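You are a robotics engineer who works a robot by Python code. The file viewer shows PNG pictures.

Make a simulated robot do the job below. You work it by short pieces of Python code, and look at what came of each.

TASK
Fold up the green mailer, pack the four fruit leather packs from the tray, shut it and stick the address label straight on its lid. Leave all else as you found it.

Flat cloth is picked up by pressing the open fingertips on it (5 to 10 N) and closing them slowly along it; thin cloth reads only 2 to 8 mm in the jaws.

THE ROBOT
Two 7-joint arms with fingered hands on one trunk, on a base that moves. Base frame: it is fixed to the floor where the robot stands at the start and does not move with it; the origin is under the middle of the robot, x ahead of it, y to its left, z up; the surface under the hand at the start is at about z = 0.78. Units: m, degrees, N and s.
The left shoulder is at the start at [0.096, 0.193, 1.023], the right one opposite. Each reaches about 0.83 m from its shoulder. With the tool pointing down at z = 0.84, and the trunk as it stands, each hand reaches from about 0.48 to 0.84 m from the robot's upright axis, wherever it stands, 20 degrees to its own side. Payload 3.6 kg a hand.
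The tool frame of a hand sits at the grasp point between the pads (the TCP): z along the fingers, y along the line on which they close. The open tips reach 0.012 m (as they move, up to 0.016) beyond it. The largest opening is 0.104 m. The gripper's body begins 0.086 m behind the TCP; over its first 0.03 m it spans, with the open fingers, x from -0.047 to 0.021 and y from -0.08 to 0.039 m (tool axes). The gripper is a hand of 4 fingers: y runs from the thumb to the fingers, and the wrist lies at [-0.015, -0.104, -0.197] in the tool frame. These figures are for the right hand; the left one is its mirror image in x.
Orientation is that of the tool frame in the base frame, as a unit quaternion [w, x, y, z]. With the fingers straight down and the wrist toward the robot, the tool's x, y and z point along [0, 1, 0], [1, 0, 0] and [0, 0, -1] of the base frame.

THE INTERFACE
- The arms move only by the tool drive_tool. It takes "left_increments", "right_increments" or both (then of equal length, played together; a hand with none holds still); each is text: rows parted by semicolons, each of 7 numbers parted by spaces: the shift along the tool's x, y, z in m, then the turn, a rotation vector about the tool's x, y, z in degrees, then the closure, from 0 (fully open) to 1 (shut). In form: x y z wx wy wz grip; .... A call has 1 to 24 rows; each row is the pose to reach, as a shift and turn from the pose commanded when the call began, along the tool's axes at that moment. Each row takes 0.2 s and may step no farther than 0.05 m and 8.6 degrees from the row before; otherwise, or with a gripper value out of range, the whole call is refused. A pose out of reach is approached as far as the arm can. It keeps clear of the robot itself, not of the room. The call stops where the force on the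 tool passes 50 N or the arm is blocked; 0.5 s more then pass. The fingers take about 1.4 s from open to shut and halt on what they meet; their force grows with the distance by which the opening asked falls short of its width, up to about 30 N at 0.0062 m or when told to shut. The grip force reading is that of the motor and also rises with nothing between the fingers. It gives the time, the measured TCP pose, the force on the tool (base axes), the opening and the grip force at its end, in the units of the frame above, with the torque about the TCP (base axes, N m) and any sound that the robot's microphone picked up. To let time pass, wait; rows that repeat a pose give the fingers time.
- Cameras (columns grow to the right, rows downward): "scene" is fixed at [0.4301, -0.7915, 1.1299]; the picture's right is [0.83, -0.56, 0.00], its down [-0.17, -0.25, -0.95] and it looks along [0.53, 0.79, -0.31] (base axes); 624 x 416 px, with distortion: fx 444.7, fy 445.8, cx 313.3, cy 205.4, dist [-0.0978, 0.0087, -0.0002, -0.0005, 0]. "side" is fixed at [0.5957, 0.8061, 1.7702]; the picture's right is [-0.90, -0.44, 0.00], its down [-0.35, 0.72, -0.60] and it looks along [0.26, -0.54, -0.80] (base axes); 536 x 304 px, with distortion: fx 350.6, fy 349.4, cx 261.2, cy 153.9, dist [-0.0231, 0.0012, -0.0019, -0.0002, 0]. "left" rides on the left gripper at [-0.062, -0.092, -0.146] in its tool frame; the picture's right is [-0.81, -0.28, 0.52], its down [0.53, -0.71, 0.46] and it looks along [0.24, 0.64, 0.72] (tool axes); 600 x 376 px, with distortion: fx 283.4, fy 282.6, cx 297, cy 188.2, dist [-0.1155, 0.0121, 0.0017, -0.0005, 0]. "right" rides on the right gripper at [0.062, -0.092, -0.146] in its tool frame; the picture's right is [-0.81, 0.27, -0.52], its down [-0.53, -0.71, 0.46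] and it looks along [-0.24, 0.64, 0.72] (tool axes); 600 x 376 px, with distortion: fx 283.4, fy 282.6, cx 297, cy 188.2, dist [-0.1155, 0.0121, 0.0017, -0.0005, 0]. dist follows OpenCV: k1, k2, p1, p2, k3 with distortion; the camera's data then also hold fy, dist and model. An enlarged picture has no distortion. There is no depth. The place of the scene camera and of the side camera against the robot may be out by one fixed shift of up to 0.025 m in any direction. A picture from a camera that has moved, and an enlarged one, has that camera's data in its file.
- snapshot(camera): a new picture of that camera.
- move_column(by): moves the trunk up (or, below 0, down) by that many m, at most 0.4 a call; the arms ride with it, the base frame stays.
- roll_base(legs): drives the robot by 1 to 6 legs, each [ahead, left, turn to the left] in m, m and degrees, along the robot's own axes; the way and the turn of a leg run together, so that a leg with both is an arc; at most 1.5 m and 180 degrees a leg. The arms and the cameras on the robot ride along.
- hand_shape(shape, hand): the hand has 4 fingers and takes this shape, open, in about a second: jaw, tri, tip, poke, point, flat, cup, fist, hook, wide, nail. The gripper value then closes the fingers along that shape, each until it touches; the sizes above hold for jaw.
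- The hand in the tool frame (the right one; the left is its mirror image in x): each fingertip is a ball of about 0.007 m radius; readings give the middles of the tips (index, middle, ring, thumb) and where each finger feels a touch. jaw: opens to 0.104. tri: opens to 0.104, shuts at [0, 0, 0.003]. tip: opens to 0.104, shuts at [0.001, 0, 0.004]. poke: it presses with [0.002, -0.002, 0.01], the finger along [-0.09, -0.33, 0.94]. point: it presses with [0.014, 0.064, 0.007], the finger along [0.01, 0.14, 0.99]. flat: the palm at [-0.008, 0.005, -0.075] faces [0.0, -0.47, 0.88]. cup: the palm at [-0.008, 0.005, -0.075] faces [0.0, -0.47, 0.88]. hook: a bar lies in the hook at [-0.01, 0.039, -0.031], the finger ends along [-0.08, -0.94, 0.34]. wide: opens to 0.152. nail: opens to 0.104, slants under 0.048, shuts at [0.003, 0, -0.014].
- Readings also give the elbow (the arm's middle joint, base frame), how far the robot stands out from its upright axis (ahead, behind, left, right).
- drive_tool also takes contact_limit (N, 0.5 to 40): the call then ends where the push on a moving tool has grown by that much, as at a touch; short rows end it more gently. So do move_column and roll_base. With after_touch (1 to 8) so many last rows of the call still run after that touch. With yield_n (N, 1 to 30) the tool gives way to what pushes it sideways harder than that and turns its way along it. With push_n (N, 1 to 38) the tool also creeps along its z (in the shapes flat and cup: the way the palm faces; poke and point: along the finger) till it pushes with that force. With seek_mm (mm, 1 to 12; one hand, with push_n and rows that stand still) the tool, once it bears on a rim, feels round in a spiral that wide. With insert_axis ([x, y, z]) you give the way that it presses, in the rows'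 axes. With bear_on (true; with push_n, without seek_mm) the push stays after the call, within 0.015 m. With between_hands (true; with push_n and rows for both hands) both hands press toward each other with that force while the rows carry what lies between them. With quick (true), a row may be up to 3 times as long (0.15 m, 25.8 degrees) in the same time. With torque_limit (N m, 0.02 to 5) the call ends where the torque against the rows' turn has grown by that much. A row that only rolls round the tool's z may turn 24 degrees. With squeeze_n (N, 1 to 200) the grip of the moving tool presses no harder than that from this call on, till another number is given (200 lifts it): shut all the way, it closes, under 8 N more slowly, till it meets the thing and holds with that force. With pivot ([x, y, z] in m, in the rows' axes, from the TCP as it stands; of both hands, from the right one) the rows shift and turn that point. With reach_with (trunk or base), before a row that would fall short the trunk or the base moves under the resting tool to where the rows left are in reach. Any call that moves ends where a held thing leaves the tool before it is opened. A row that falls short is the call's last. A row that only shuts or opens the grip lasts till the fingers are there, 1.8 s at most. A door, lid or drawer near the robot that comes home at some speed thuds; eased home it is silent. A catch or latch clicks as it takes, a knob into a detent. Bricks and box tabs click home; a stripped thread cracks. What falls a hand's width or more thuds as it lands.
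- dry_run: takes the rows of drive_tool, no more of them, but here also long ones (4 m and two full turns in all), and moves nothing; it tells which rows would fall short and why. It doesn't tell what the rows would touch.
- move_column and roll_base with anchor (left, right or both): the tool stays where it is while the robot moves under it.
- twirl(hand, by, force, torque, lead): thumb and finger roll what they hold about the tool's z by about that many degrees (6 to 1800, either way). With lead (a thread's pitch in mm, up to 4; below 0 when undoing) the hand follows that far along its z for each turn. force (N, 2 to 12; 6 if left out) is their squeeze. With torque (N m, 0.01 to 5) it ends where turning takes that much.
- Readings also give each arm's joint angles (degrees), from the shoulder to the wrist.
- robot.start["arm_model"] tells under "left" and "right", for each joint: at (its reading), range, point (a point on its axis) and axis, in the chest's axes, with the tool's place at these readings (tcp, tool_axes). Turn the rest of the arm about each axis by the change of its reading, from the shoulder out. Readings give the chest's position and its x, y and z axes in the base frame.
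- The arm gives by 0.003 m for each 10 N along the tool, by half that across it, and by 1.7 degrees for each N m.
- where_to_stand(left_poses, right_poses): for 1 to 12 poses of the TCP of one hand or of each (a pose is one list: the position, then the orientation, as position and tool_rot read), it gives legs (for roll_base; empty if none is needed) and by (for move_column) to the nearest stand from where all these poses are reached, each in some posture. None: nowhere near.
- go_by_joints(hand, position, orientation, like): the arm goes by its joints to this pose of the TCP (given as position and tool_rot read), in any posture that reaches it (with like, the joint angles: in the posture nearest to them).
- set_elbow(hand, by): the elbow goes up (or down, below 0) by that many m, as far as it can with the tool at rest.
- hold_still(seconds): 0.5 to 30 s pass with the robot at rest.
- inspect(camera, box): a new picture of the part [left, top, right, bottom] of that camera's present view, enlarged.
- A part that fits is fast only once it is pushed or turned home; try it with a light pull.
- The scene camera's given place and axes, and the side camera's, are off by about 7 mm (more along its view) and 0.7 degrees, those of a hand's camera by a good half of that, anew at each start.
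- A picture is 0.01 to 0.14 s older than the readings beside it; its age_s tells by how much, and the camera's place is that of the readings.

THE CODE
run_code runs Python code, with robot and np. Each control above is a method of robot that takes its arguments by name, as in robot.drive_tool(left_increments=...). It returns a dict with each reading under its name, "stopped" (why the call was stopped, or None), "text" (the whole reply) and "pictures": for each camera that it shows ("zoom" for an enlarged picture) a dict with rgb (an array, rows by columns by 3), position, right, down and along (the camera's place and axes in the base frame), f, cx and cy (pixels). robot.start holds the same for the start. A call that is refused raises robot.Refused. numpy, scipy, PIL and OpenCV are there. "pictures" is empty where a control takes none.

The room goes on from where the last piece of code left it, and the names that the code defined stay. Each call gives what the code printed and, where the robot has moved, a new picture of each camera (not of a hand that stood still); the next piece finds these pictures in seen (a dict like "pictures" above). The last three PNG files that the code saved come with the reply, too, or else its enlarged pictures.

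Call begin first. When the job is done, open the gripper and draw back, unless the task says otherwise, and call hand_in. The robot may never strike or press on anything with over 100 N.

Request:
begin()

```text
The code runs in /workdir/runs/start0.
clock: 0.0
left_position: [0.5637, 0.1612, 1.0588]
left_tool_rot: [0.0, 0.707, 0.707, 0.001]
left_force: [-0.4, 0.1, 0.3]
left_moment: [0.02, -0.02, -0.05]
left_finger_gap: 0.1036
left_grip_force: 0.0
left_shape: jaw
left_fingertips: [[-0.006, 0.0581, 0.0034], [0.0108, 0.0591, 0.0041], [0.0281, 0.0601, 0.0007], [0.0006, -0.06, 0.0017]]
left_joint angles: [127.4, 34.5, -43.8, 99.5, 62.1, -115.2, 46.5]
left_elbow: [0.3622, 0.3548, 1.0452]
right_position: [0.4718, -0.3075, 1.051]
right_tool_rot: [0.0, 0.707, 0.708, 0.0]
right_force: [-0.2, -0.7, 0.8]
right_moment: [-0.03, 0.02, 0.0]
right_finger_gap: 0.1036
right_grip_force: 0.0
right_shape: jaw
right_fingertips: [[0.0061, 0.058, 0.0032], [-0.0112, 0.059, 0.004], [-0.0278, 0.0584, 0.0], [0.0, -0.0589, 0.0009]]
right_joint angles: [37.5, 119.2, 25.1, 113.9, 106.6, -67.9, 35.9]
right_elbow: [0.118, -0.4587, 1.1876]
trunk travel left (down, up): [-0.25, 0.286]
robot x, y, heading: [-0.002, 0.0001, 0.0]
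stands out: [0.64, 0.292, 0.431, 0.537]
chest position: [0.0811, 0.0004, 1.0341]
chest axes: [[0.8012, 0.0, -0.5984], [0.0, 1.0, 0.0], [0.5984, 0.0, 0.8012]]
at 0 s; pictures: scene, right, left, side
```

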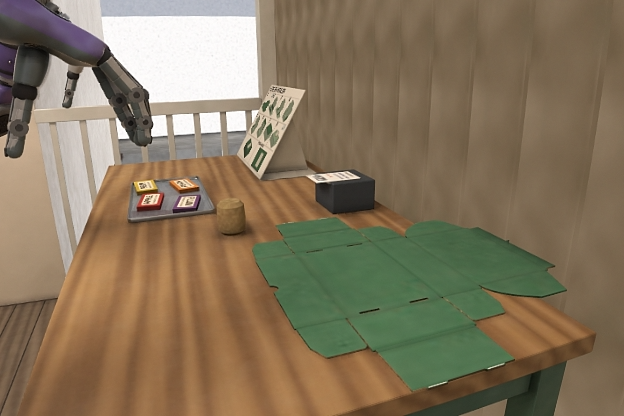

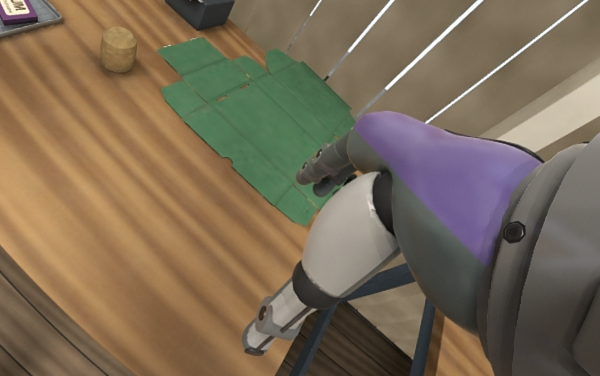

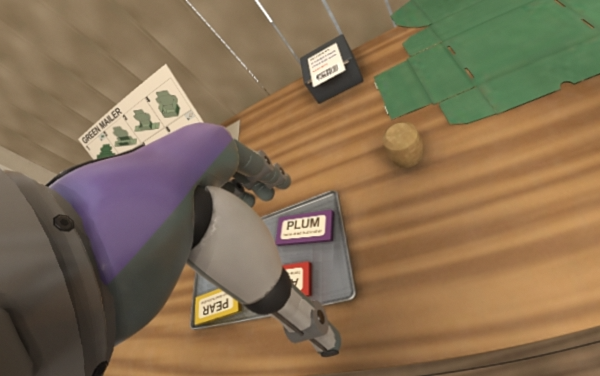

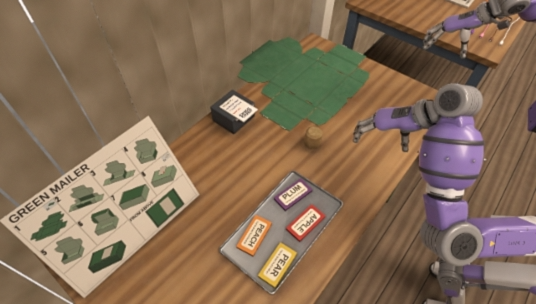

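```python
from PIL import Image
import time
print(robot.start.keys())
def sv(p,name):
    Image.fromarray(p['rgb']).save(name)
r=robot.inspect(camera='side',box=[0,110,205,304]); sv(r['pictures']['zoom'],'a.png'); print(r['text'])
r=robot.inspect(camera='side',box=[200,25,380,155]); sv(r['pictures']['zoom'],'b.png')
r=robot.inspect(camera='scene',box=[240,160,600,400]); sv(r['pictures']['zoom'],'c.png')
print({k:(v if k!='rgb' else v.shape) for k,v in r['pictures']['zoom'].items()})
print(robot.start['arm_model'])
```

```text
dict_keys(['stopped', 'text', 'clock', 'left_position', 'left_tool_rot', 'left_force', 'left_moment', 'left_finger_gap', 'left_grip_force', 'left_shape', 'left_fingertips', 'left_joint angles', 'left_elbow', 'right_position', 'right_tool_rot', 'right_force', 'right_moment', 'right_finger_gap', 'right_grip_force', 'right_shape', 'right_fingertips', 'right_joint angles', 'right_elbow', 'trunk travel left (down, up)', 'robot x, y, heading', 'stands out', 'chest position', 'chest axes', 'pictures', 'arm_model'])
1.55 times; it has an f, cx and cy of its own
{'position': array([ 0.4301, -0.7915,  1.1299]), 'right': array([ 0.8276, -0.5613,  0.    ]), 'down': array([-0.1714, -0.2527, -0.9522]), 'along': array([ 0.5345,  0.7881, -0.3054]), 'f': 722.0, 'cx': 123.7, 'cy': 76.8, 'age_s': 0.066, 'rgb': (414, 624, 3)}
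{'left': {'at': [127.43, 34.48, -43.79, 99.49, 62.07, -115.17, 46.45], 'range': [[-66.0, 170.0], [-23.0, 147.0], [-147.0, 147.0], [2.0, 144.0], [-164.0, 164.0], [-115.0, 115.0], [-172.0, 172.0]], 'point': [[0.02, 0.1246, 0.0], [0.02, 0.1926, 0.0], [0.0813, 0.2456, 0.0469], [0.2205, 0.3526, 0.18], [0.2172, 0.3057, 0.2644], [0.1714, 0.1772, 0.405], [0.2242, 0.1772, 0.3896]], 'axis': [[0.0, -1.0, 0.0], [-0.6077, 0.0, 0.7941], [-0.6546, -0.5662, -0.501], [0.7451, -0.595, -0.3012], [0.2338, 0.656, -0.7176], [-0.2028, -0.689, -0.6958], [-0.96, 0.0, 0.2798]], 'slides': [False, False, False, False, False, False, False], 'tcp': [0.3731, 0.1622, 0.3094], 'tool_axes': [[0.0, 1.0, 0.0], [0.8013, 0.0, 0.5983], [0.5983, 0.0, -0.8013]]}, 'right': {'at': [37.5, 119.22, 25.12, 113.94, 106.57, -67.86, 35.87], 'range': [[-66.0, 170.0], [-23.0, 147.0], [-147.0, 147.0], [2.0, 144.0], [-164.0, 164.0], [-115.0, 115.0], [-172.0, 172.0]], 'point': [[0.02, -0.1246, 0.0], [0.02, -0.1926, 0.0], [-0.0078, -0.2743, 0.0363], [-0.0583, -0.4589, 0.1455], [-0.0078, -0.4296, 0.2225], [0.104, -0.3231, 0.343], [0.1568, -0.3231, 0.3276]], 'axis': [[0.0, -1.0, 0.0], [-0.7934, 0.0, -0.6087], [-0.2972, -0.8727, 0.3873], [-0.8178, 0.442, 0.3685], [0.571, 0.5435, 0.6152], [0.1645, -0.81, 0.5629], [0.9602, 0.0008, -0.2794]], 'slides': [False, False, False, False, False, False, False], 'tcp': [0.3057, -0.308, 0.2475], 'tool_axes': [[-0.001, 1.0, -0.0003], [0.801, 0.001, 0.5987], [0.5987, 0.0003, -0.801]]}}
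at 0 s; pictures: a.png, b.png, c.png
```

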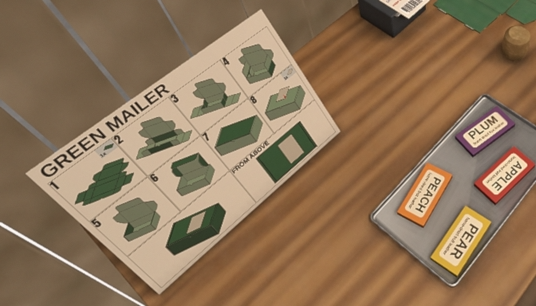

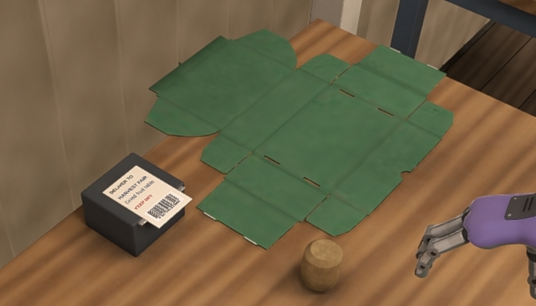

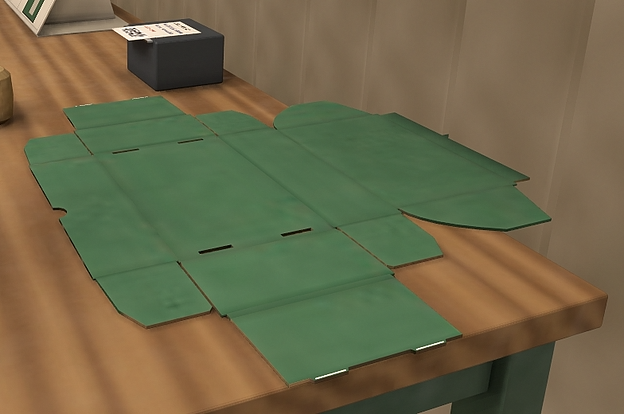

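```python
r=robot.inspect(camera='side',box=[0,165,110,255]); sv(r['pictures']['zoom'],'a.png'); print(r['text'])
r=robot.inspect(camera='side',box=[90,115,200,215]); sv(r['pictures']['zoom'],'b.png')
r=robot.inspect(camera='side',box=[30,200,160,300]); sv(r['pictures']['zoom'],'c.png')
```

```text
3.32 times; it has an f, cx and cy of its own
at 0 s; pictures: a.png, b.png, c.png
```

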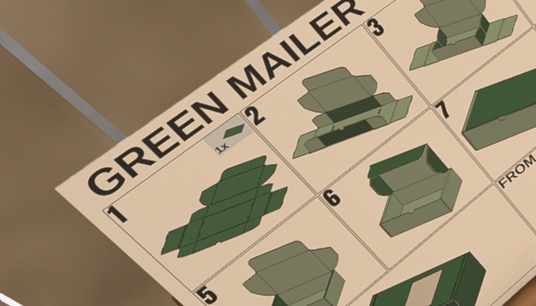

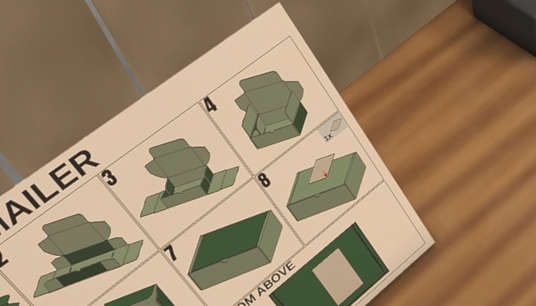

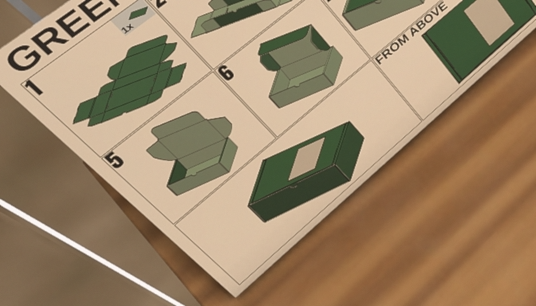

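```python
import cv2
def K_of(p): return np.array([[p['f'],0,p['cx']],[0,p.get('fy',p['f']),p['cy']],[0,0,1.]])
def R_of(p): return np.array([p['right'],p['down'],p['along']])
def proj(p,X):
    X=np.atleast_2d(np.array(X,float))
    Y=(X-np.array(p['position']))@R_of(p).T
    d=np.array(p.get('dist',[0,0,0,0,0]),float)
    x=Y[:,0]/Y[:,2]; y=Y[:,1]/Y[:,2]; r2=x*x+y*y
    k=1+d[0]*r2+d[1]*r2*r2+d[4]*r2**3
    xd=x*k+2*d[2]*x*y+d[3]*(r2+2*x*x); yd=y*k+d[2]*(r2+2*y*y)+2*d[3]*x*y
    K=K_of(p)
    return np.c_[K[0,0]*xd+K[0,2],K[1,1]*yd+K[1,2]]
def ray(p,uv):
    uv=np.atleast_2d(np.array(uv,float))
    d=np.array(p.get('dist',[0,0,0,0,0]),float)
    n=cv2.undistortPointsIter(uv.reshape(-1,1,2),K_of(p),d,None,None,(3,100,1e-9)).reshape(-1,2) if hasattr(cv2,'undistortPointsIter') else cv2.undistortPoints(uv.reshape(-1,1,2),K_of(p),d).reshape(-1,2)
    v=np.c_[n,np.ones(len(n))]@R_of(p)
    return v/np.linalg.norm(v,axis=1)[:,None]
def onz(p,uv,z):
    v=ray(p,uv); o=np.array(p['position'])
    return o+v*((z-o[2])/v[:,2])[:,None]
def tri(obs):
    A=np.zeros((3,3));b=np.zeros(3)
    for p,uv in obs:
        v=ray(p,uv)[0];o=np.array(p['position']);M=np.eye(3)-np.outer(v,v);A+=M;b+=M@o
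    X=np.linalg.solve(A,b)
    return X,[np.round(proj(p,X)[0]-np.array(uv),1) for p,uv in obs]
np.set_printoptions(precision=4,suppress=True,linewidth=160)
S0=robot.start['pictures']
r=robot.inspect(camera='side',box=[0,110,205,304]);p0=r['pictures']['zoom']
print({k:(v if k!='rgb' else v.shape) for k,v in p0.items()})
print({k:(v if k!='rgb' else v.shape) for k,v in S0['side'].items()})
src=np.float32([[26,173],[261,9],[341,131],[160,294]])
W,H=1500,1000
Hm=cv2.getPerspectiveTransform(np.float32([[0,0],[W,0],[W,H],[0,H]]),src)
gx,gy=np.meshgrid(np.arange(W),np.arange(H))
uv=cv2.perspectiveTransform(np.c_[gx.ravel(),gy.ravel()].astype(np.float32).reshape(-1,1,2),Hm).reshape(-1,2)
V=np.c_[(uv[:,0]-p0['cx'])/p0['f'],(uv[:,1]-p0['cy'])/p0['f'],np.ones(len(uv))]@R_of(p0)+p0['position']
out=np.zeros((H,W,3),np.uint8)
for x in range(0,170,60):
  for y in range(110,290,38):
    p=robot.inspect(camera='side',box=[x,y,x+88,min(304,y+50)])['pictures']['zoom']
    q=proj(p,V).astype(np.float32)
    im=cv2.remap(p['rgb'],q[:,0].reshape(H,W),q[:,1].reshape(H,W),cv2.INTER_CUBIC)
    m=((q[:,0]>2)&(q[:,0]<p['rgb'].shape[1]-3)&(q[:,1]>2)&(q[:,1]<p['rgb'].shape[0]-3)).reshape(H,W)
    out[m]=im[m]
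Image.fromarray(out).save('a.png')
```

```text
{'position': array([0.5957, 0.8061, 1.7702]), 'right': array([-0.8994, -0.4372,  0.    ]), 'down': array([-0.35  ,  0.72  , -0.5992]), 'along': array([ 0.262 , -0.5389, -0.8006]), 'f': 541.7, 'cx': 435.8, 'cy': 68.3, 'age_s': 0.071, 'rgb': (306, 536, 3)}
{'position': array([0.5957, 0.8061, 1.7702]), 'right': array([-0.8994, -0.4372,  0.    ]), 'down': array([-0.35  ,  0.72  , -0.5992]), 'along': array([ 0.262 , -0.5389, -0.8006]), 'f': 350.6, 'cx': 261.2, 'cy': 153.9, 'fy': 349.4, 'dist': array([-0.0231,  0.0012, -0.0019, -0.0002,  0.    ]), 'model': 'radial', 'age_s': 0.071, 'rgb': (304, 536, 3)}
at 0 s; pictures: a.png
```

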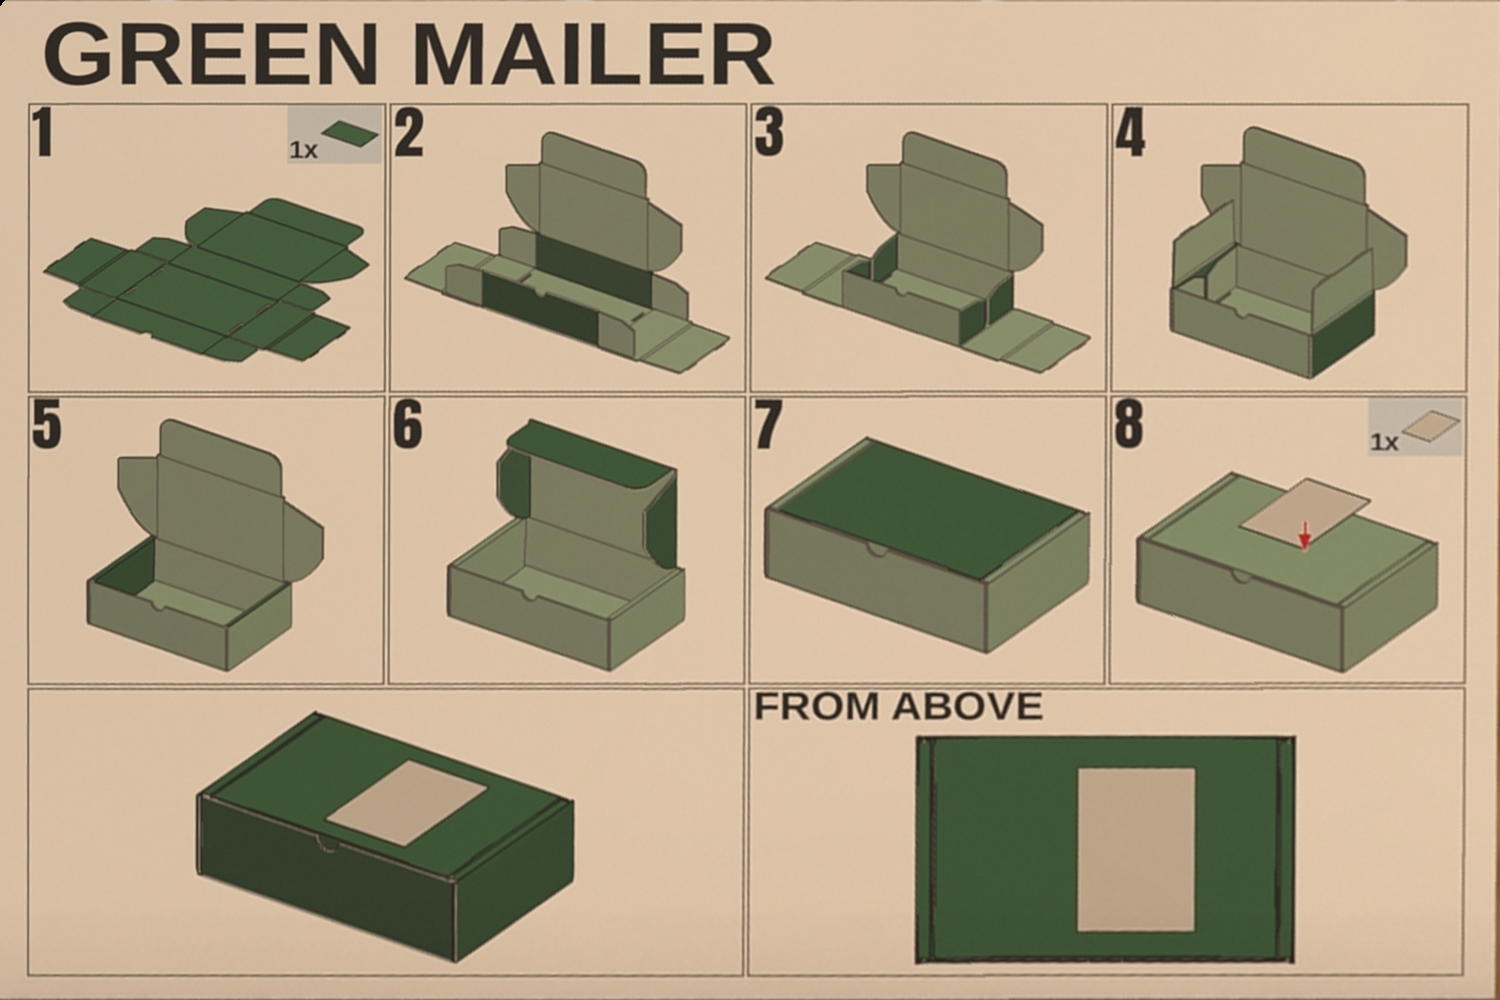

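```python
from PIL import ImageDraw
def zoom(cam,box): return robot.inspect(camera=cam,box=[int(round(b)) for b in box])['pictures']['zoom']
def ortho(ps,x0,x1,y0,y1,z,res=0.0005,grid=0.05,name=None):
    # picture: up = +x, left = +y
    if isinstance(ps,dict): ps=[ps]
    H=int((x1-x0)/res);W=int((y1-y0)/res)
    gx,gy=np.meshgrid(np.arange(W),np.arange(H))
    V=np.c_[x1-gy.ravel()*res,y1-gx.ravel()*res,np.full(W*H,z)]
    out=np.zeros((H,W,3),np.uint8)
    for p in ps:
        q=proj(p,V).astype(np.float32)
        Y=(V-p['position'])@R_of(p).T
        im=cv2.remap(p['rgb'],q[:,0].reshape(H,W),q[:,1].reshape(H,W),cv2.INTER_CUBIC)
        m=((q[:,0]>1)&(q[:,0]<p['rgb'].shape[1]-2)&(q[:,1]>1)&(q[:,1]<p['rgb'].shape[0]-2)&(Y[:,2]>0)&(np.hypot(Y[:,0],Y[:,1])<1.7*Y[:,2])).reshape(H,W)
        out[m]=im[m]
    I=Image.fromarray(out);d=ImageDraw.Draw(I,'RGBA')
    if grid:
        for x in np.arange(np.ceil(x0/grid)*grid,x1,grid):
            v=(x1-x)/res;d.line([0,v,W,v],fill=(255,255,255,60));d.text((2,v),'%.2f'%x,fill=(255,255,0))
        for y in np.arange(np.ceil(y0/grid)*grid,y1,grid):
            u=(y1-y)/res;d.line([u,0,u,H],fill=(255,255,255,60));d.text((u+2,2),'%.2f'%y,fill=(255,255,0))
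    if name: I.save(name)
    return I
ps=[S0['side']]+[zoom('side',[x,y,x+88,y+50]) for x in (200,250,290) for y in (25,60,95)]
ortho(ps,0.35,1.15,-0.5,0.55,0.78,res=0.001,name='a.png')
ortho(ps,0.55,1.1,-0.45,0.15,0.78,name='b.png')
ps2=[S0['scene']]+[zoom('scene',[x,y,x+150,y+100]) for x in (245,340,440) for y in (160,230,300)]
ortho(ps2,0.55,1.1,-0.45,0.15,0.78,name='c.png')
```

```text
at 0 s; pictures: a.png, b.png, c.png
```

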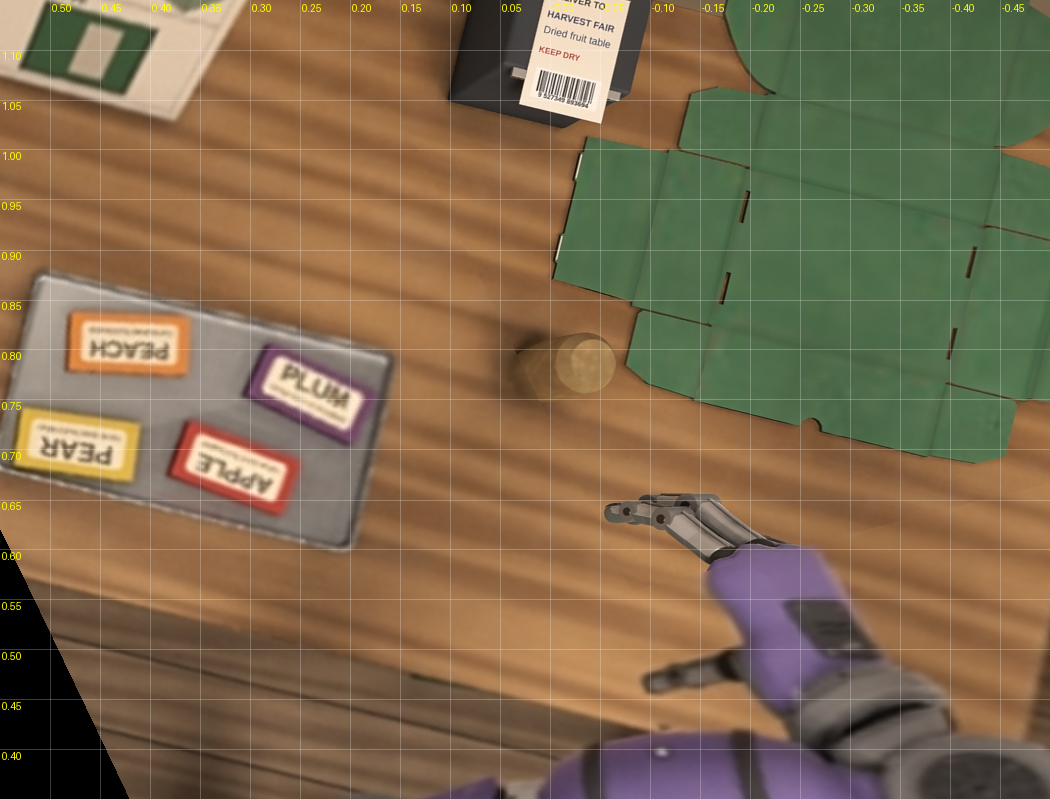

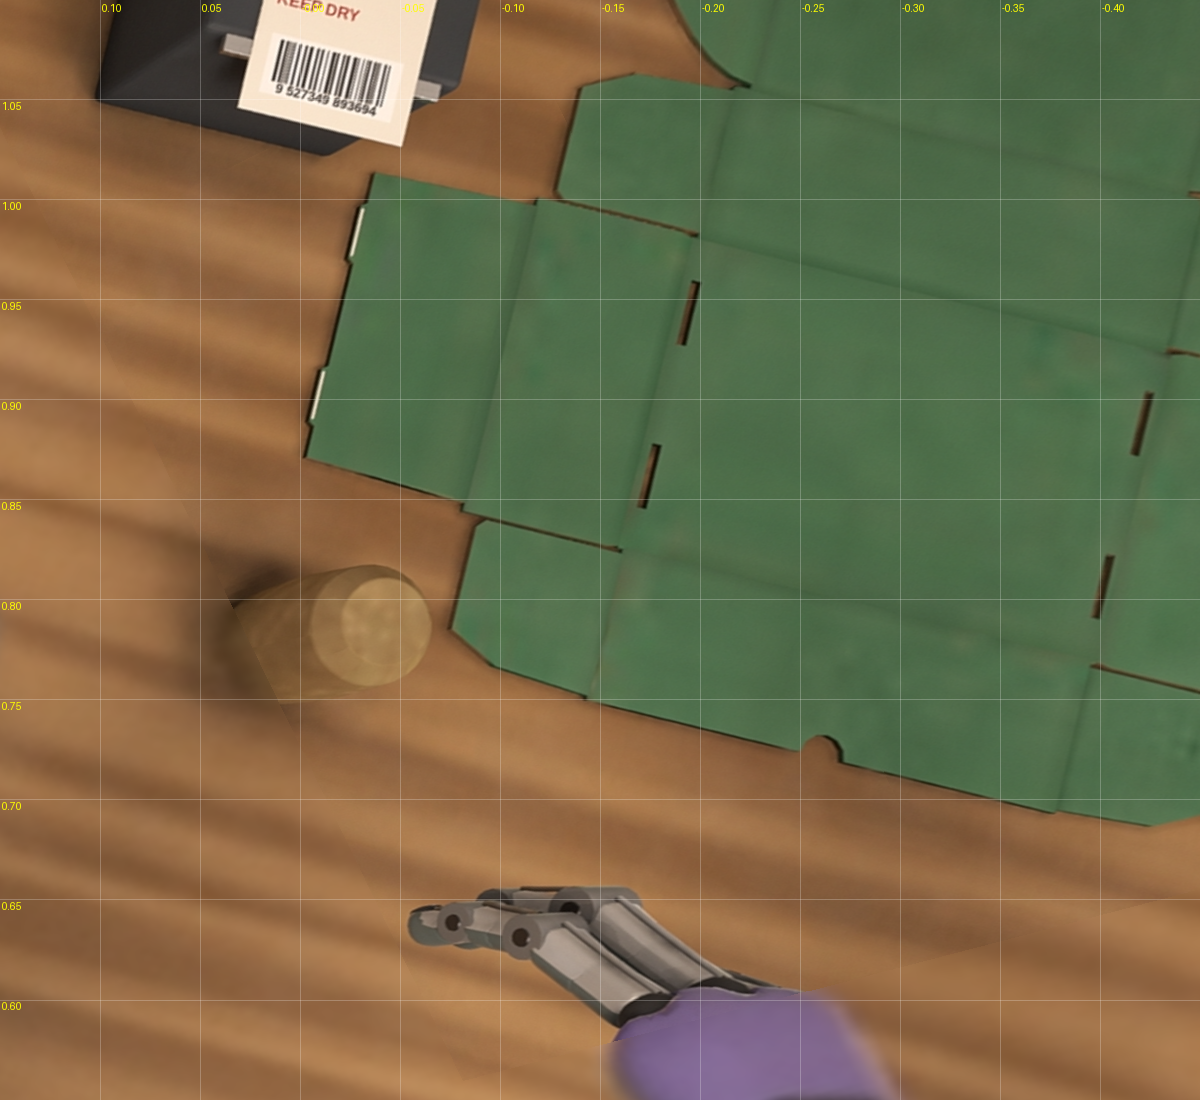

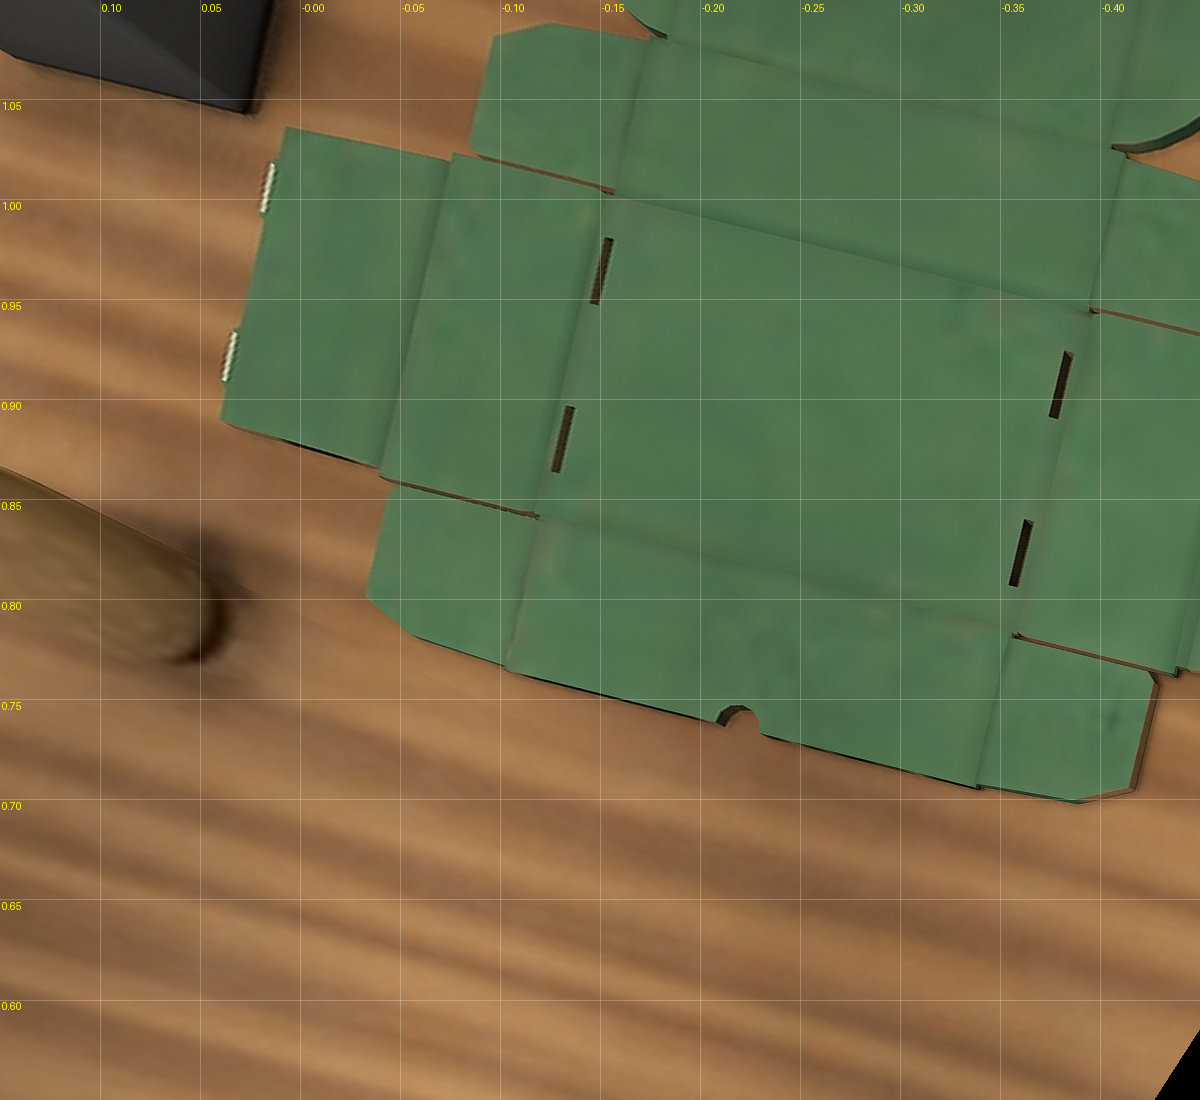

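```python
ps=[S0['side']]+[zoom('side',[x,y,x+88,y+50]) for x in (200,250,290) for y in (10,45,80,110)]
ortho(ps,0.2,1.45,-0.75,0.8,0.78,res=0.00125,grid=0.1,name='a.png')
ortho(ps2,0.3,1.45,-0.75,0.4,0.78,res=0.001,grid=0.1,name='b.png')
ortho([S0['left']],0.3,1.45,-0.75,0.6,0.78,res=0.00125,grid=0.1,name='c.png')
```

```text
at 0 s; pictures: a.png, b.png, c.png
```

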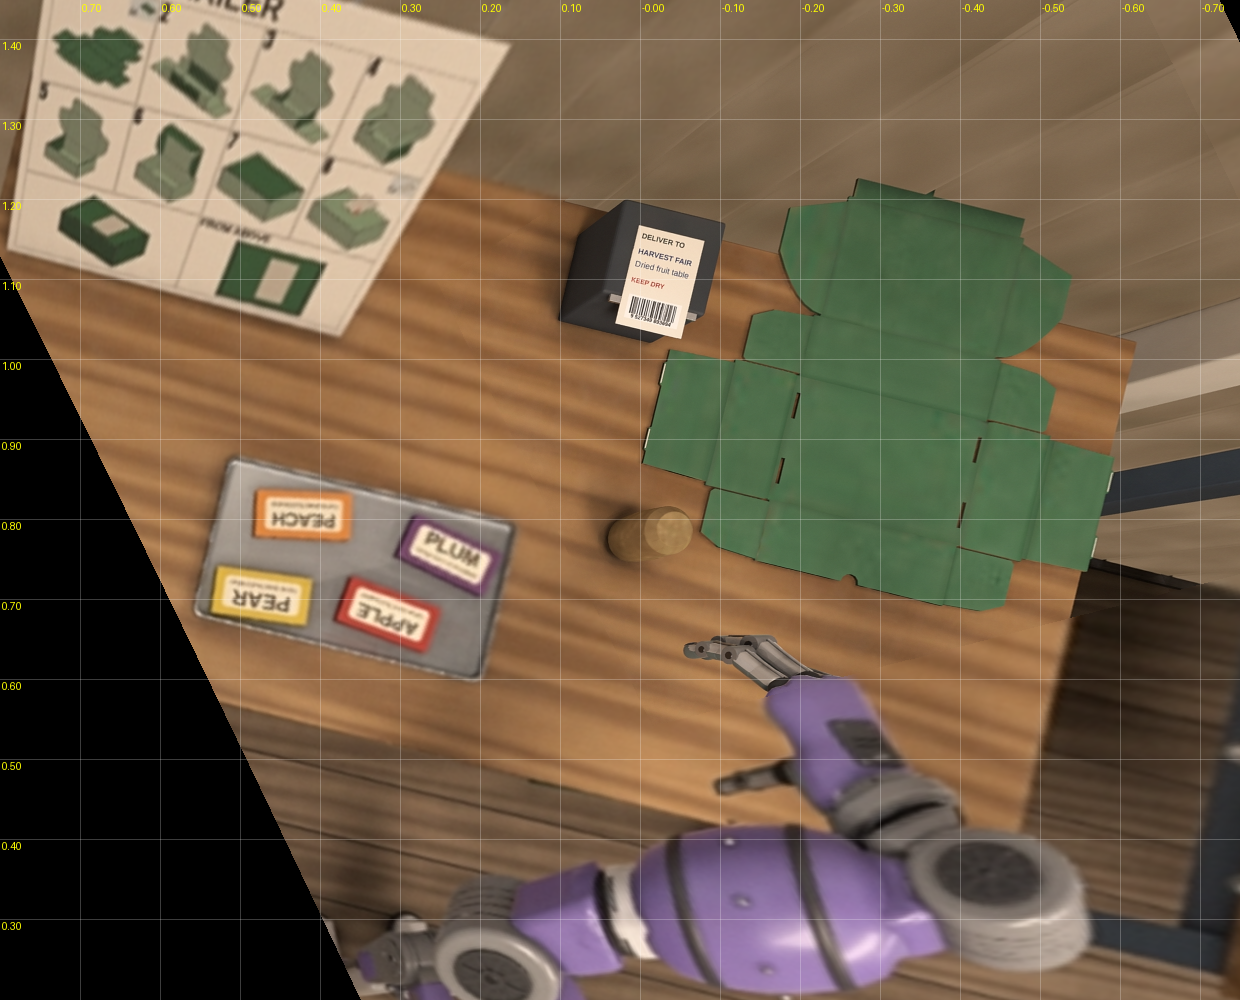

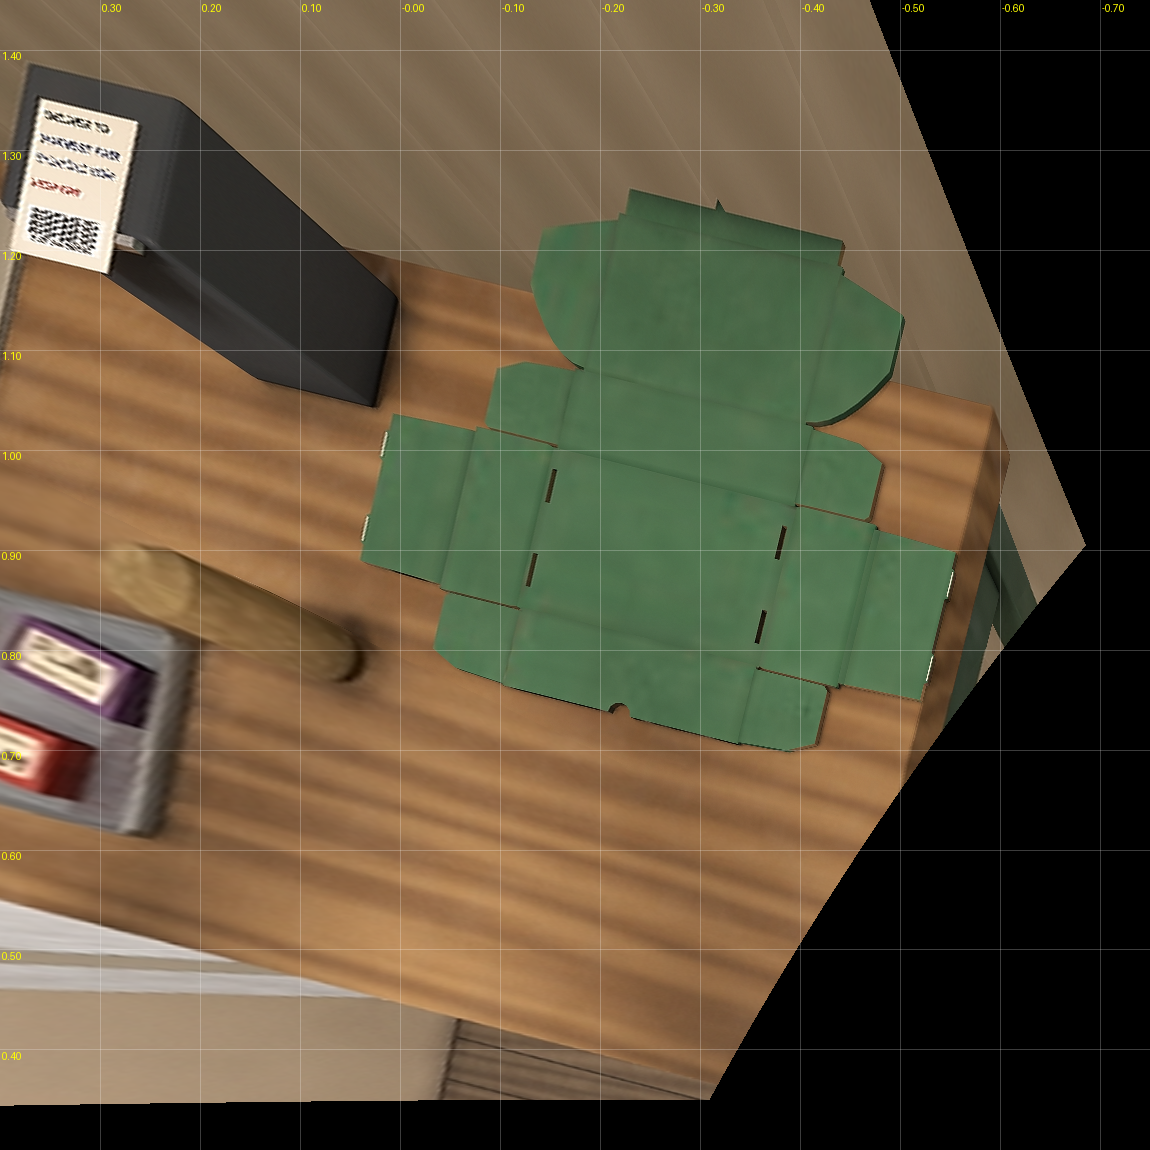

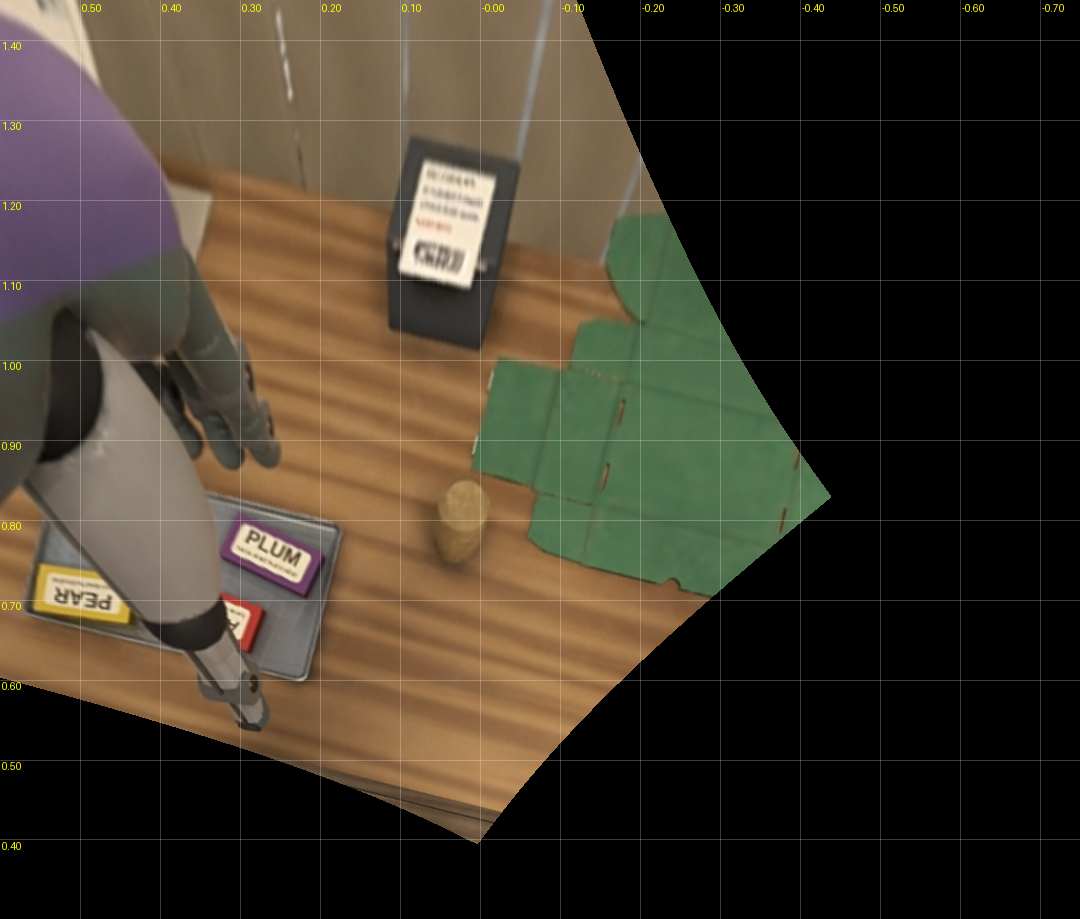

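```python
def tile(ims,cols,name,scale=1):
    ims=[np.array(i) if not isinstance(i,dict) else i['rgb'] for i in ims]
    h=max(i.shape[0] for i in ims);w=max(i.shape[1] for i in ims)
    rows=(len(ims)+cols-1)//cols
    o=np.zeros((h*rows,w*cols,3),np.uint8)
    for k,i in enumerate(ims): o[(k//cols)*h:(k//cols)*h+i.shape[0],(k%cols)*w:(k%cols)*w+i.shape[1]]=i[:,:,:3]
    if scale!=1: o=cv2.resize(o,None,fx=scale,fy=scale,interpolation=cv2.INTER_CUBIC)
    Image.fromarray(o).save(name)
tile([zoom('scene',b) for b in ([280,300,384,370],[400,330,520,410],[460,220,580,300],[240,205,344,275])],2,'a.png')
tile([zoom('side',b) for b in ([380,150,536,304],[340,0,536,130],[200,80,290,140],[280,110,370,160])],2,'b.png')
tile([zoom('scene',b) for b in ([295,155,399,225],[120,165,260,245])],2,'c.png')
```

```text
at 0 s; pictures: a.png, b.png, c.png
```

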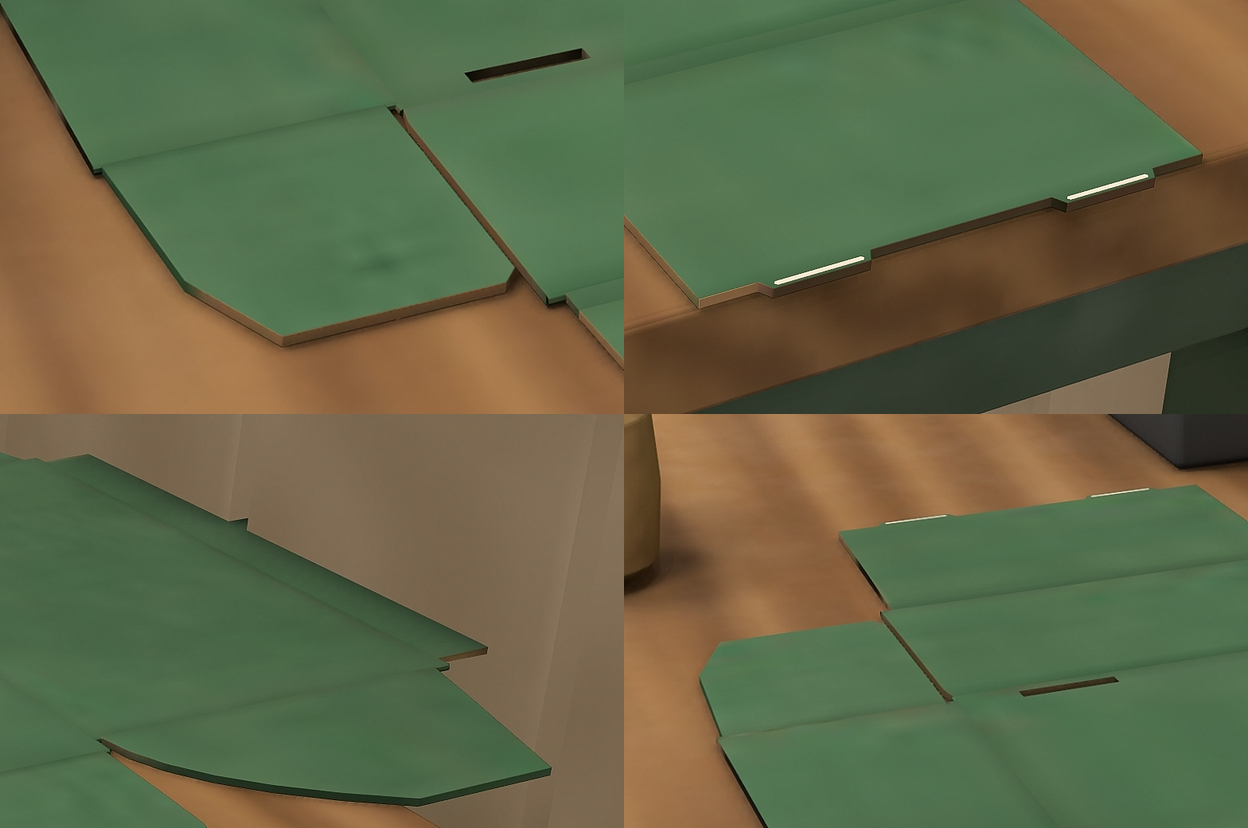

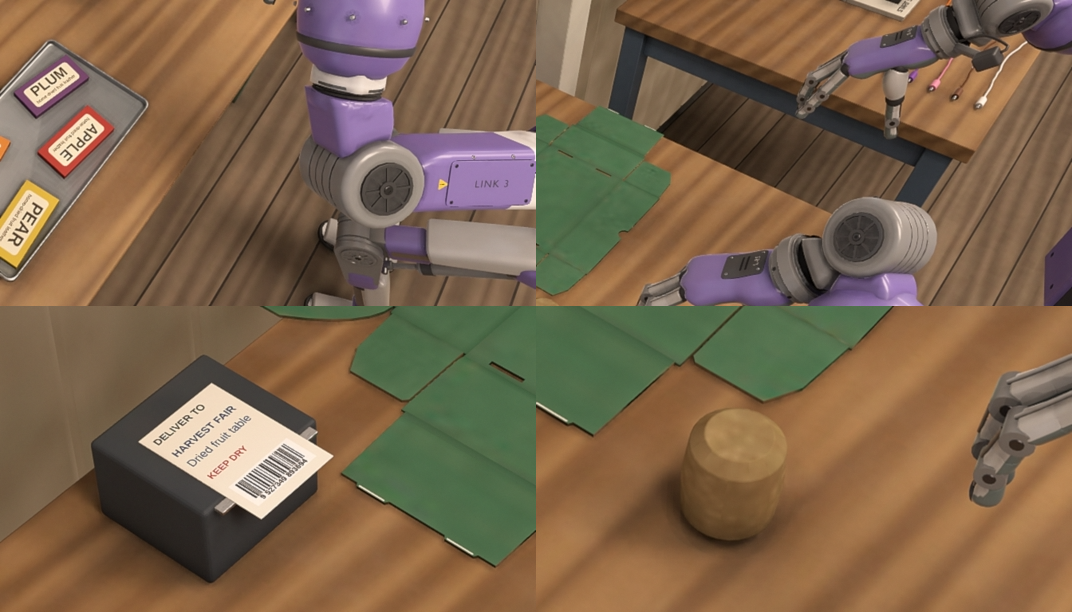

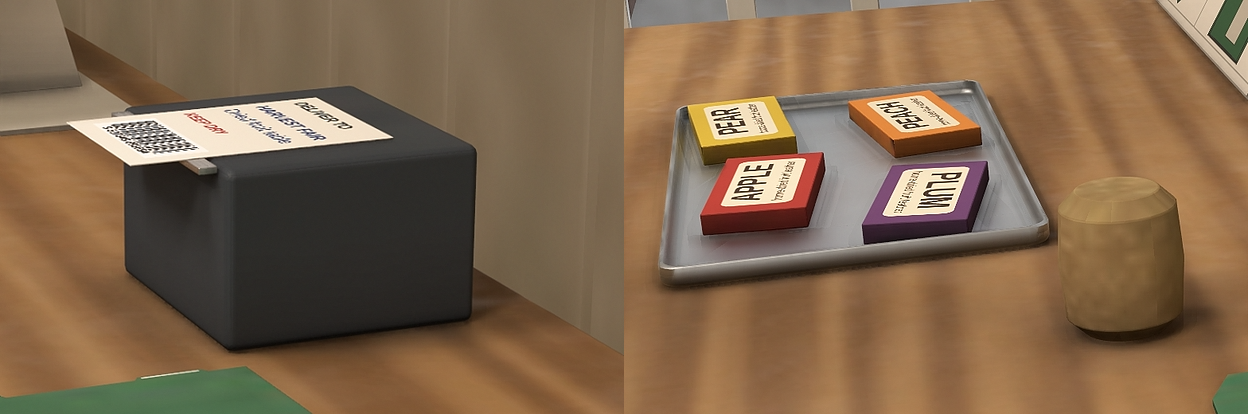

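```python
from scipy.spatial.transform import Rotation as Rot, Slerp
TH=np.radians(-13.7)
RT=Rot.from_euler('z',TH).as_matrix()   # table axes in base
def b2t(p): return np.array(p,float)@RT
def t2b(p): return RT@np.array(p,float)
def q2R(q): return Rot.from_quat([q[1],q[2],q[3],q[0]]).as_matrix()
def R2q(R):
    q=Rot.from_matrix(R).as_quat(); return [float(q[3]),float(q[0]),float(q[1]),float(q[2])]
def picT(p):
    q=dict(p)
    for k in ('position','right','down','along'): q[k]=b2t(p[k])
    return q
ST={'r':robot.start}
GR={'left':0.0,'right':0.0}
def upd(r):
    if 'left_position' in r: ST['r']=r
    return r
def pose(h):
    r=ST['r']; return b2t(r[h+'_position']), RT.T@q2R(r[h+'_tool_rot'])
def force(h): return b2t(ST['r'][h+'_force'])
def tips(h):
    p,R=pose(h); return p+np.array(ST['r'][h+'_fingertips'])@R.T
def rx(a): return Rot.from_euler('x',a,degrees=True).as_matrix()
def ry(a): return Rot.from_euler('y',a,degrees=True).as_matrix()
def rz(a): return Rot.from_euler('z',a,degrees=True).as_matrix()
D0=np.array([[0,1,0],[1,0,0],[0,0,-1.]]).T
def ori(yaw=0,pitch=0,roll=0):
    # pitch>0: fingers swing forward (away from the wrist); roll about the forward axis; yaw about up
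    return rz(yaw)@ry(-pitch)@rx(roll)@D0
def show(hs=('left','right')):
    r=ST['r']
    for h in hs:
        p,R=pose(h)
        print(h,'p',p,'z',np.round(R[:,2],2),'y',np.round(R[:,1],2),'F',np.round(force(h),1),'gap',r[h+'_finger_gap'],'gf',r[h+'_grip_force'],'q',np.round(r[h+'_joint angles']).astype(int), 'elb',np.round(b2t(r[h+'_elbow']),2))
    ex={k:v for k,v in r.items() if any(s in k for s in ('touch','sound','heard','feel'))}
    print('  t',r['clock'],'stopped',r['stopped'],ex)
AM=robot.start['arm_model']
def fk(h,q,chest=None):
    m=AM[h]; R=np.eye(3); t=np.zeros(3); pts=[]; ax=[]
    for i in range(7):
        a=np.array(m['axis'][i]);a=a/np.linalg.norm(a);P=np.array(m['point'][i])
        pts.append(R@P+t); ax.append(R@a)
        Ri=Rot.from_rotvec(a*np.radians(q[i]-m['at'][i])).as_matrix()
        t=t+R@(P-Ri@P); R=R@Ri
    p=R@np.array(m['tcp'])+t; Rt=R@np.array(m['tool_axes']).T
    cp,cR=chest if chest is not None else chestT()
    return cp+cR@p, cR@Rt, cp+np.array(pts)@cR.T, np.array(ax)@cR.T
def chestT():
    r=ST['r']; return b2t(r['chest position']), RT.T@np.array(r['chest axes']).T
print(fk('left',ST['r']['left_joint angles'])[:2],pose('left'))
r=upd(robot.move_column(by=0.15)); show(); print(r['text'])
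```

```text
(array([0.5104, 0.2919, 1.0584]), array([[-0.2376,  0.9714, -0.0013],
       [ 0.9714,  0.2376, -0.0005],
       [-0.0001, -0.0014, -1.    ]])) (array([0.5095, 0.2901, 1.0588]), array([[-0.2368,  0.9715,  0.001 ],
       [ 0.9715,  0.2368,  0.0017],
       [ 0.0014,  0.0014, -1.    ]]))
left p [0.5092 0.2924 1.2083] z [ 0.  0. -1.] y [0.97 0.24 0.  ] F [ 0.1 -0.1  0. ] gap 0.1036 gf 0.1 q [ 118   30  -41   93   57 -115   41] elb [0.26 0.41 1.19]
right p [ 0.5329 -0.1869  1.1995] z [-0. -0. -1.] y [ 0.97  0.24 -0.  ] F [ 0.5 -0.6 -0.2] gap 0.1036 gf 0.0 q [ 23 123  28 108 109 -65  33] elb [ 0.22 -0.41  1.34]
  t 2.4 stopped None {}
clock: 2.4
left_position: [0.564, 0.1635, 1.2083]
left_tool_rot: [0.0, 0.707, 0.707, 0.0]
left_force: [0.1, -0.1, 0.0]
left_moment: [0.02, 0.03, 0.02]
left_finger_gap: 0.1036
left_grip_force: 0.1
left_shape: jaw
left_fingertips: [[-0.006, 0.0581, 0.0034], [0.0108, 0.0591, 0.0041], [0.0281, 0.0601, 0.0007], [0.0006, -0.06, 0.0017]]
left_joint angles: [118.4, 30.4, -41.3, 92.6, 56.7, -115.1, 40.9]
left_elbow: [0.3489, 0.3324, 1.189]
right_position: [0.4735, -0.3078, 1.1995]
right_tool_rot: [-0.001, 0.706, 0.708, -0.002]
right_force: [0.3, -0.7, -0.2]
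right_moment: [0.0, 0.01, -0.01]
right_finger_gap: 0.1036
right_grip_force: 0.0
right_shape: jaw
right_fingertips: [[0.0061, 0.058, 0.0032], [-0.0112, 0.059, 0.004], [-0.0278, 0.0584, 0.0], [0.0, -0.0589, 0.0009]]
right_joint angles: [23.2, 123.2, 27.5, 108.2, 108.7, -65.4, 33.3]
right_elbow: [0.114, -0.4461, 1.3402]
trunk travel left (down, up): [-0.4, 0.136]
robot x, y, heading: [-0.002, 0.0001, 0.0]
stands out: [0.64, 0.26, 0.412, 0.524]
chest position: [0.0524, -0.0, 1.1754]
chest axes: [[0.8802, 0.0, -0.4746], [0.0, 1.0, 0.0], [0.4746, 0.0, 0.8802]]
at 2 s; pictures: scene, right, left, side
```

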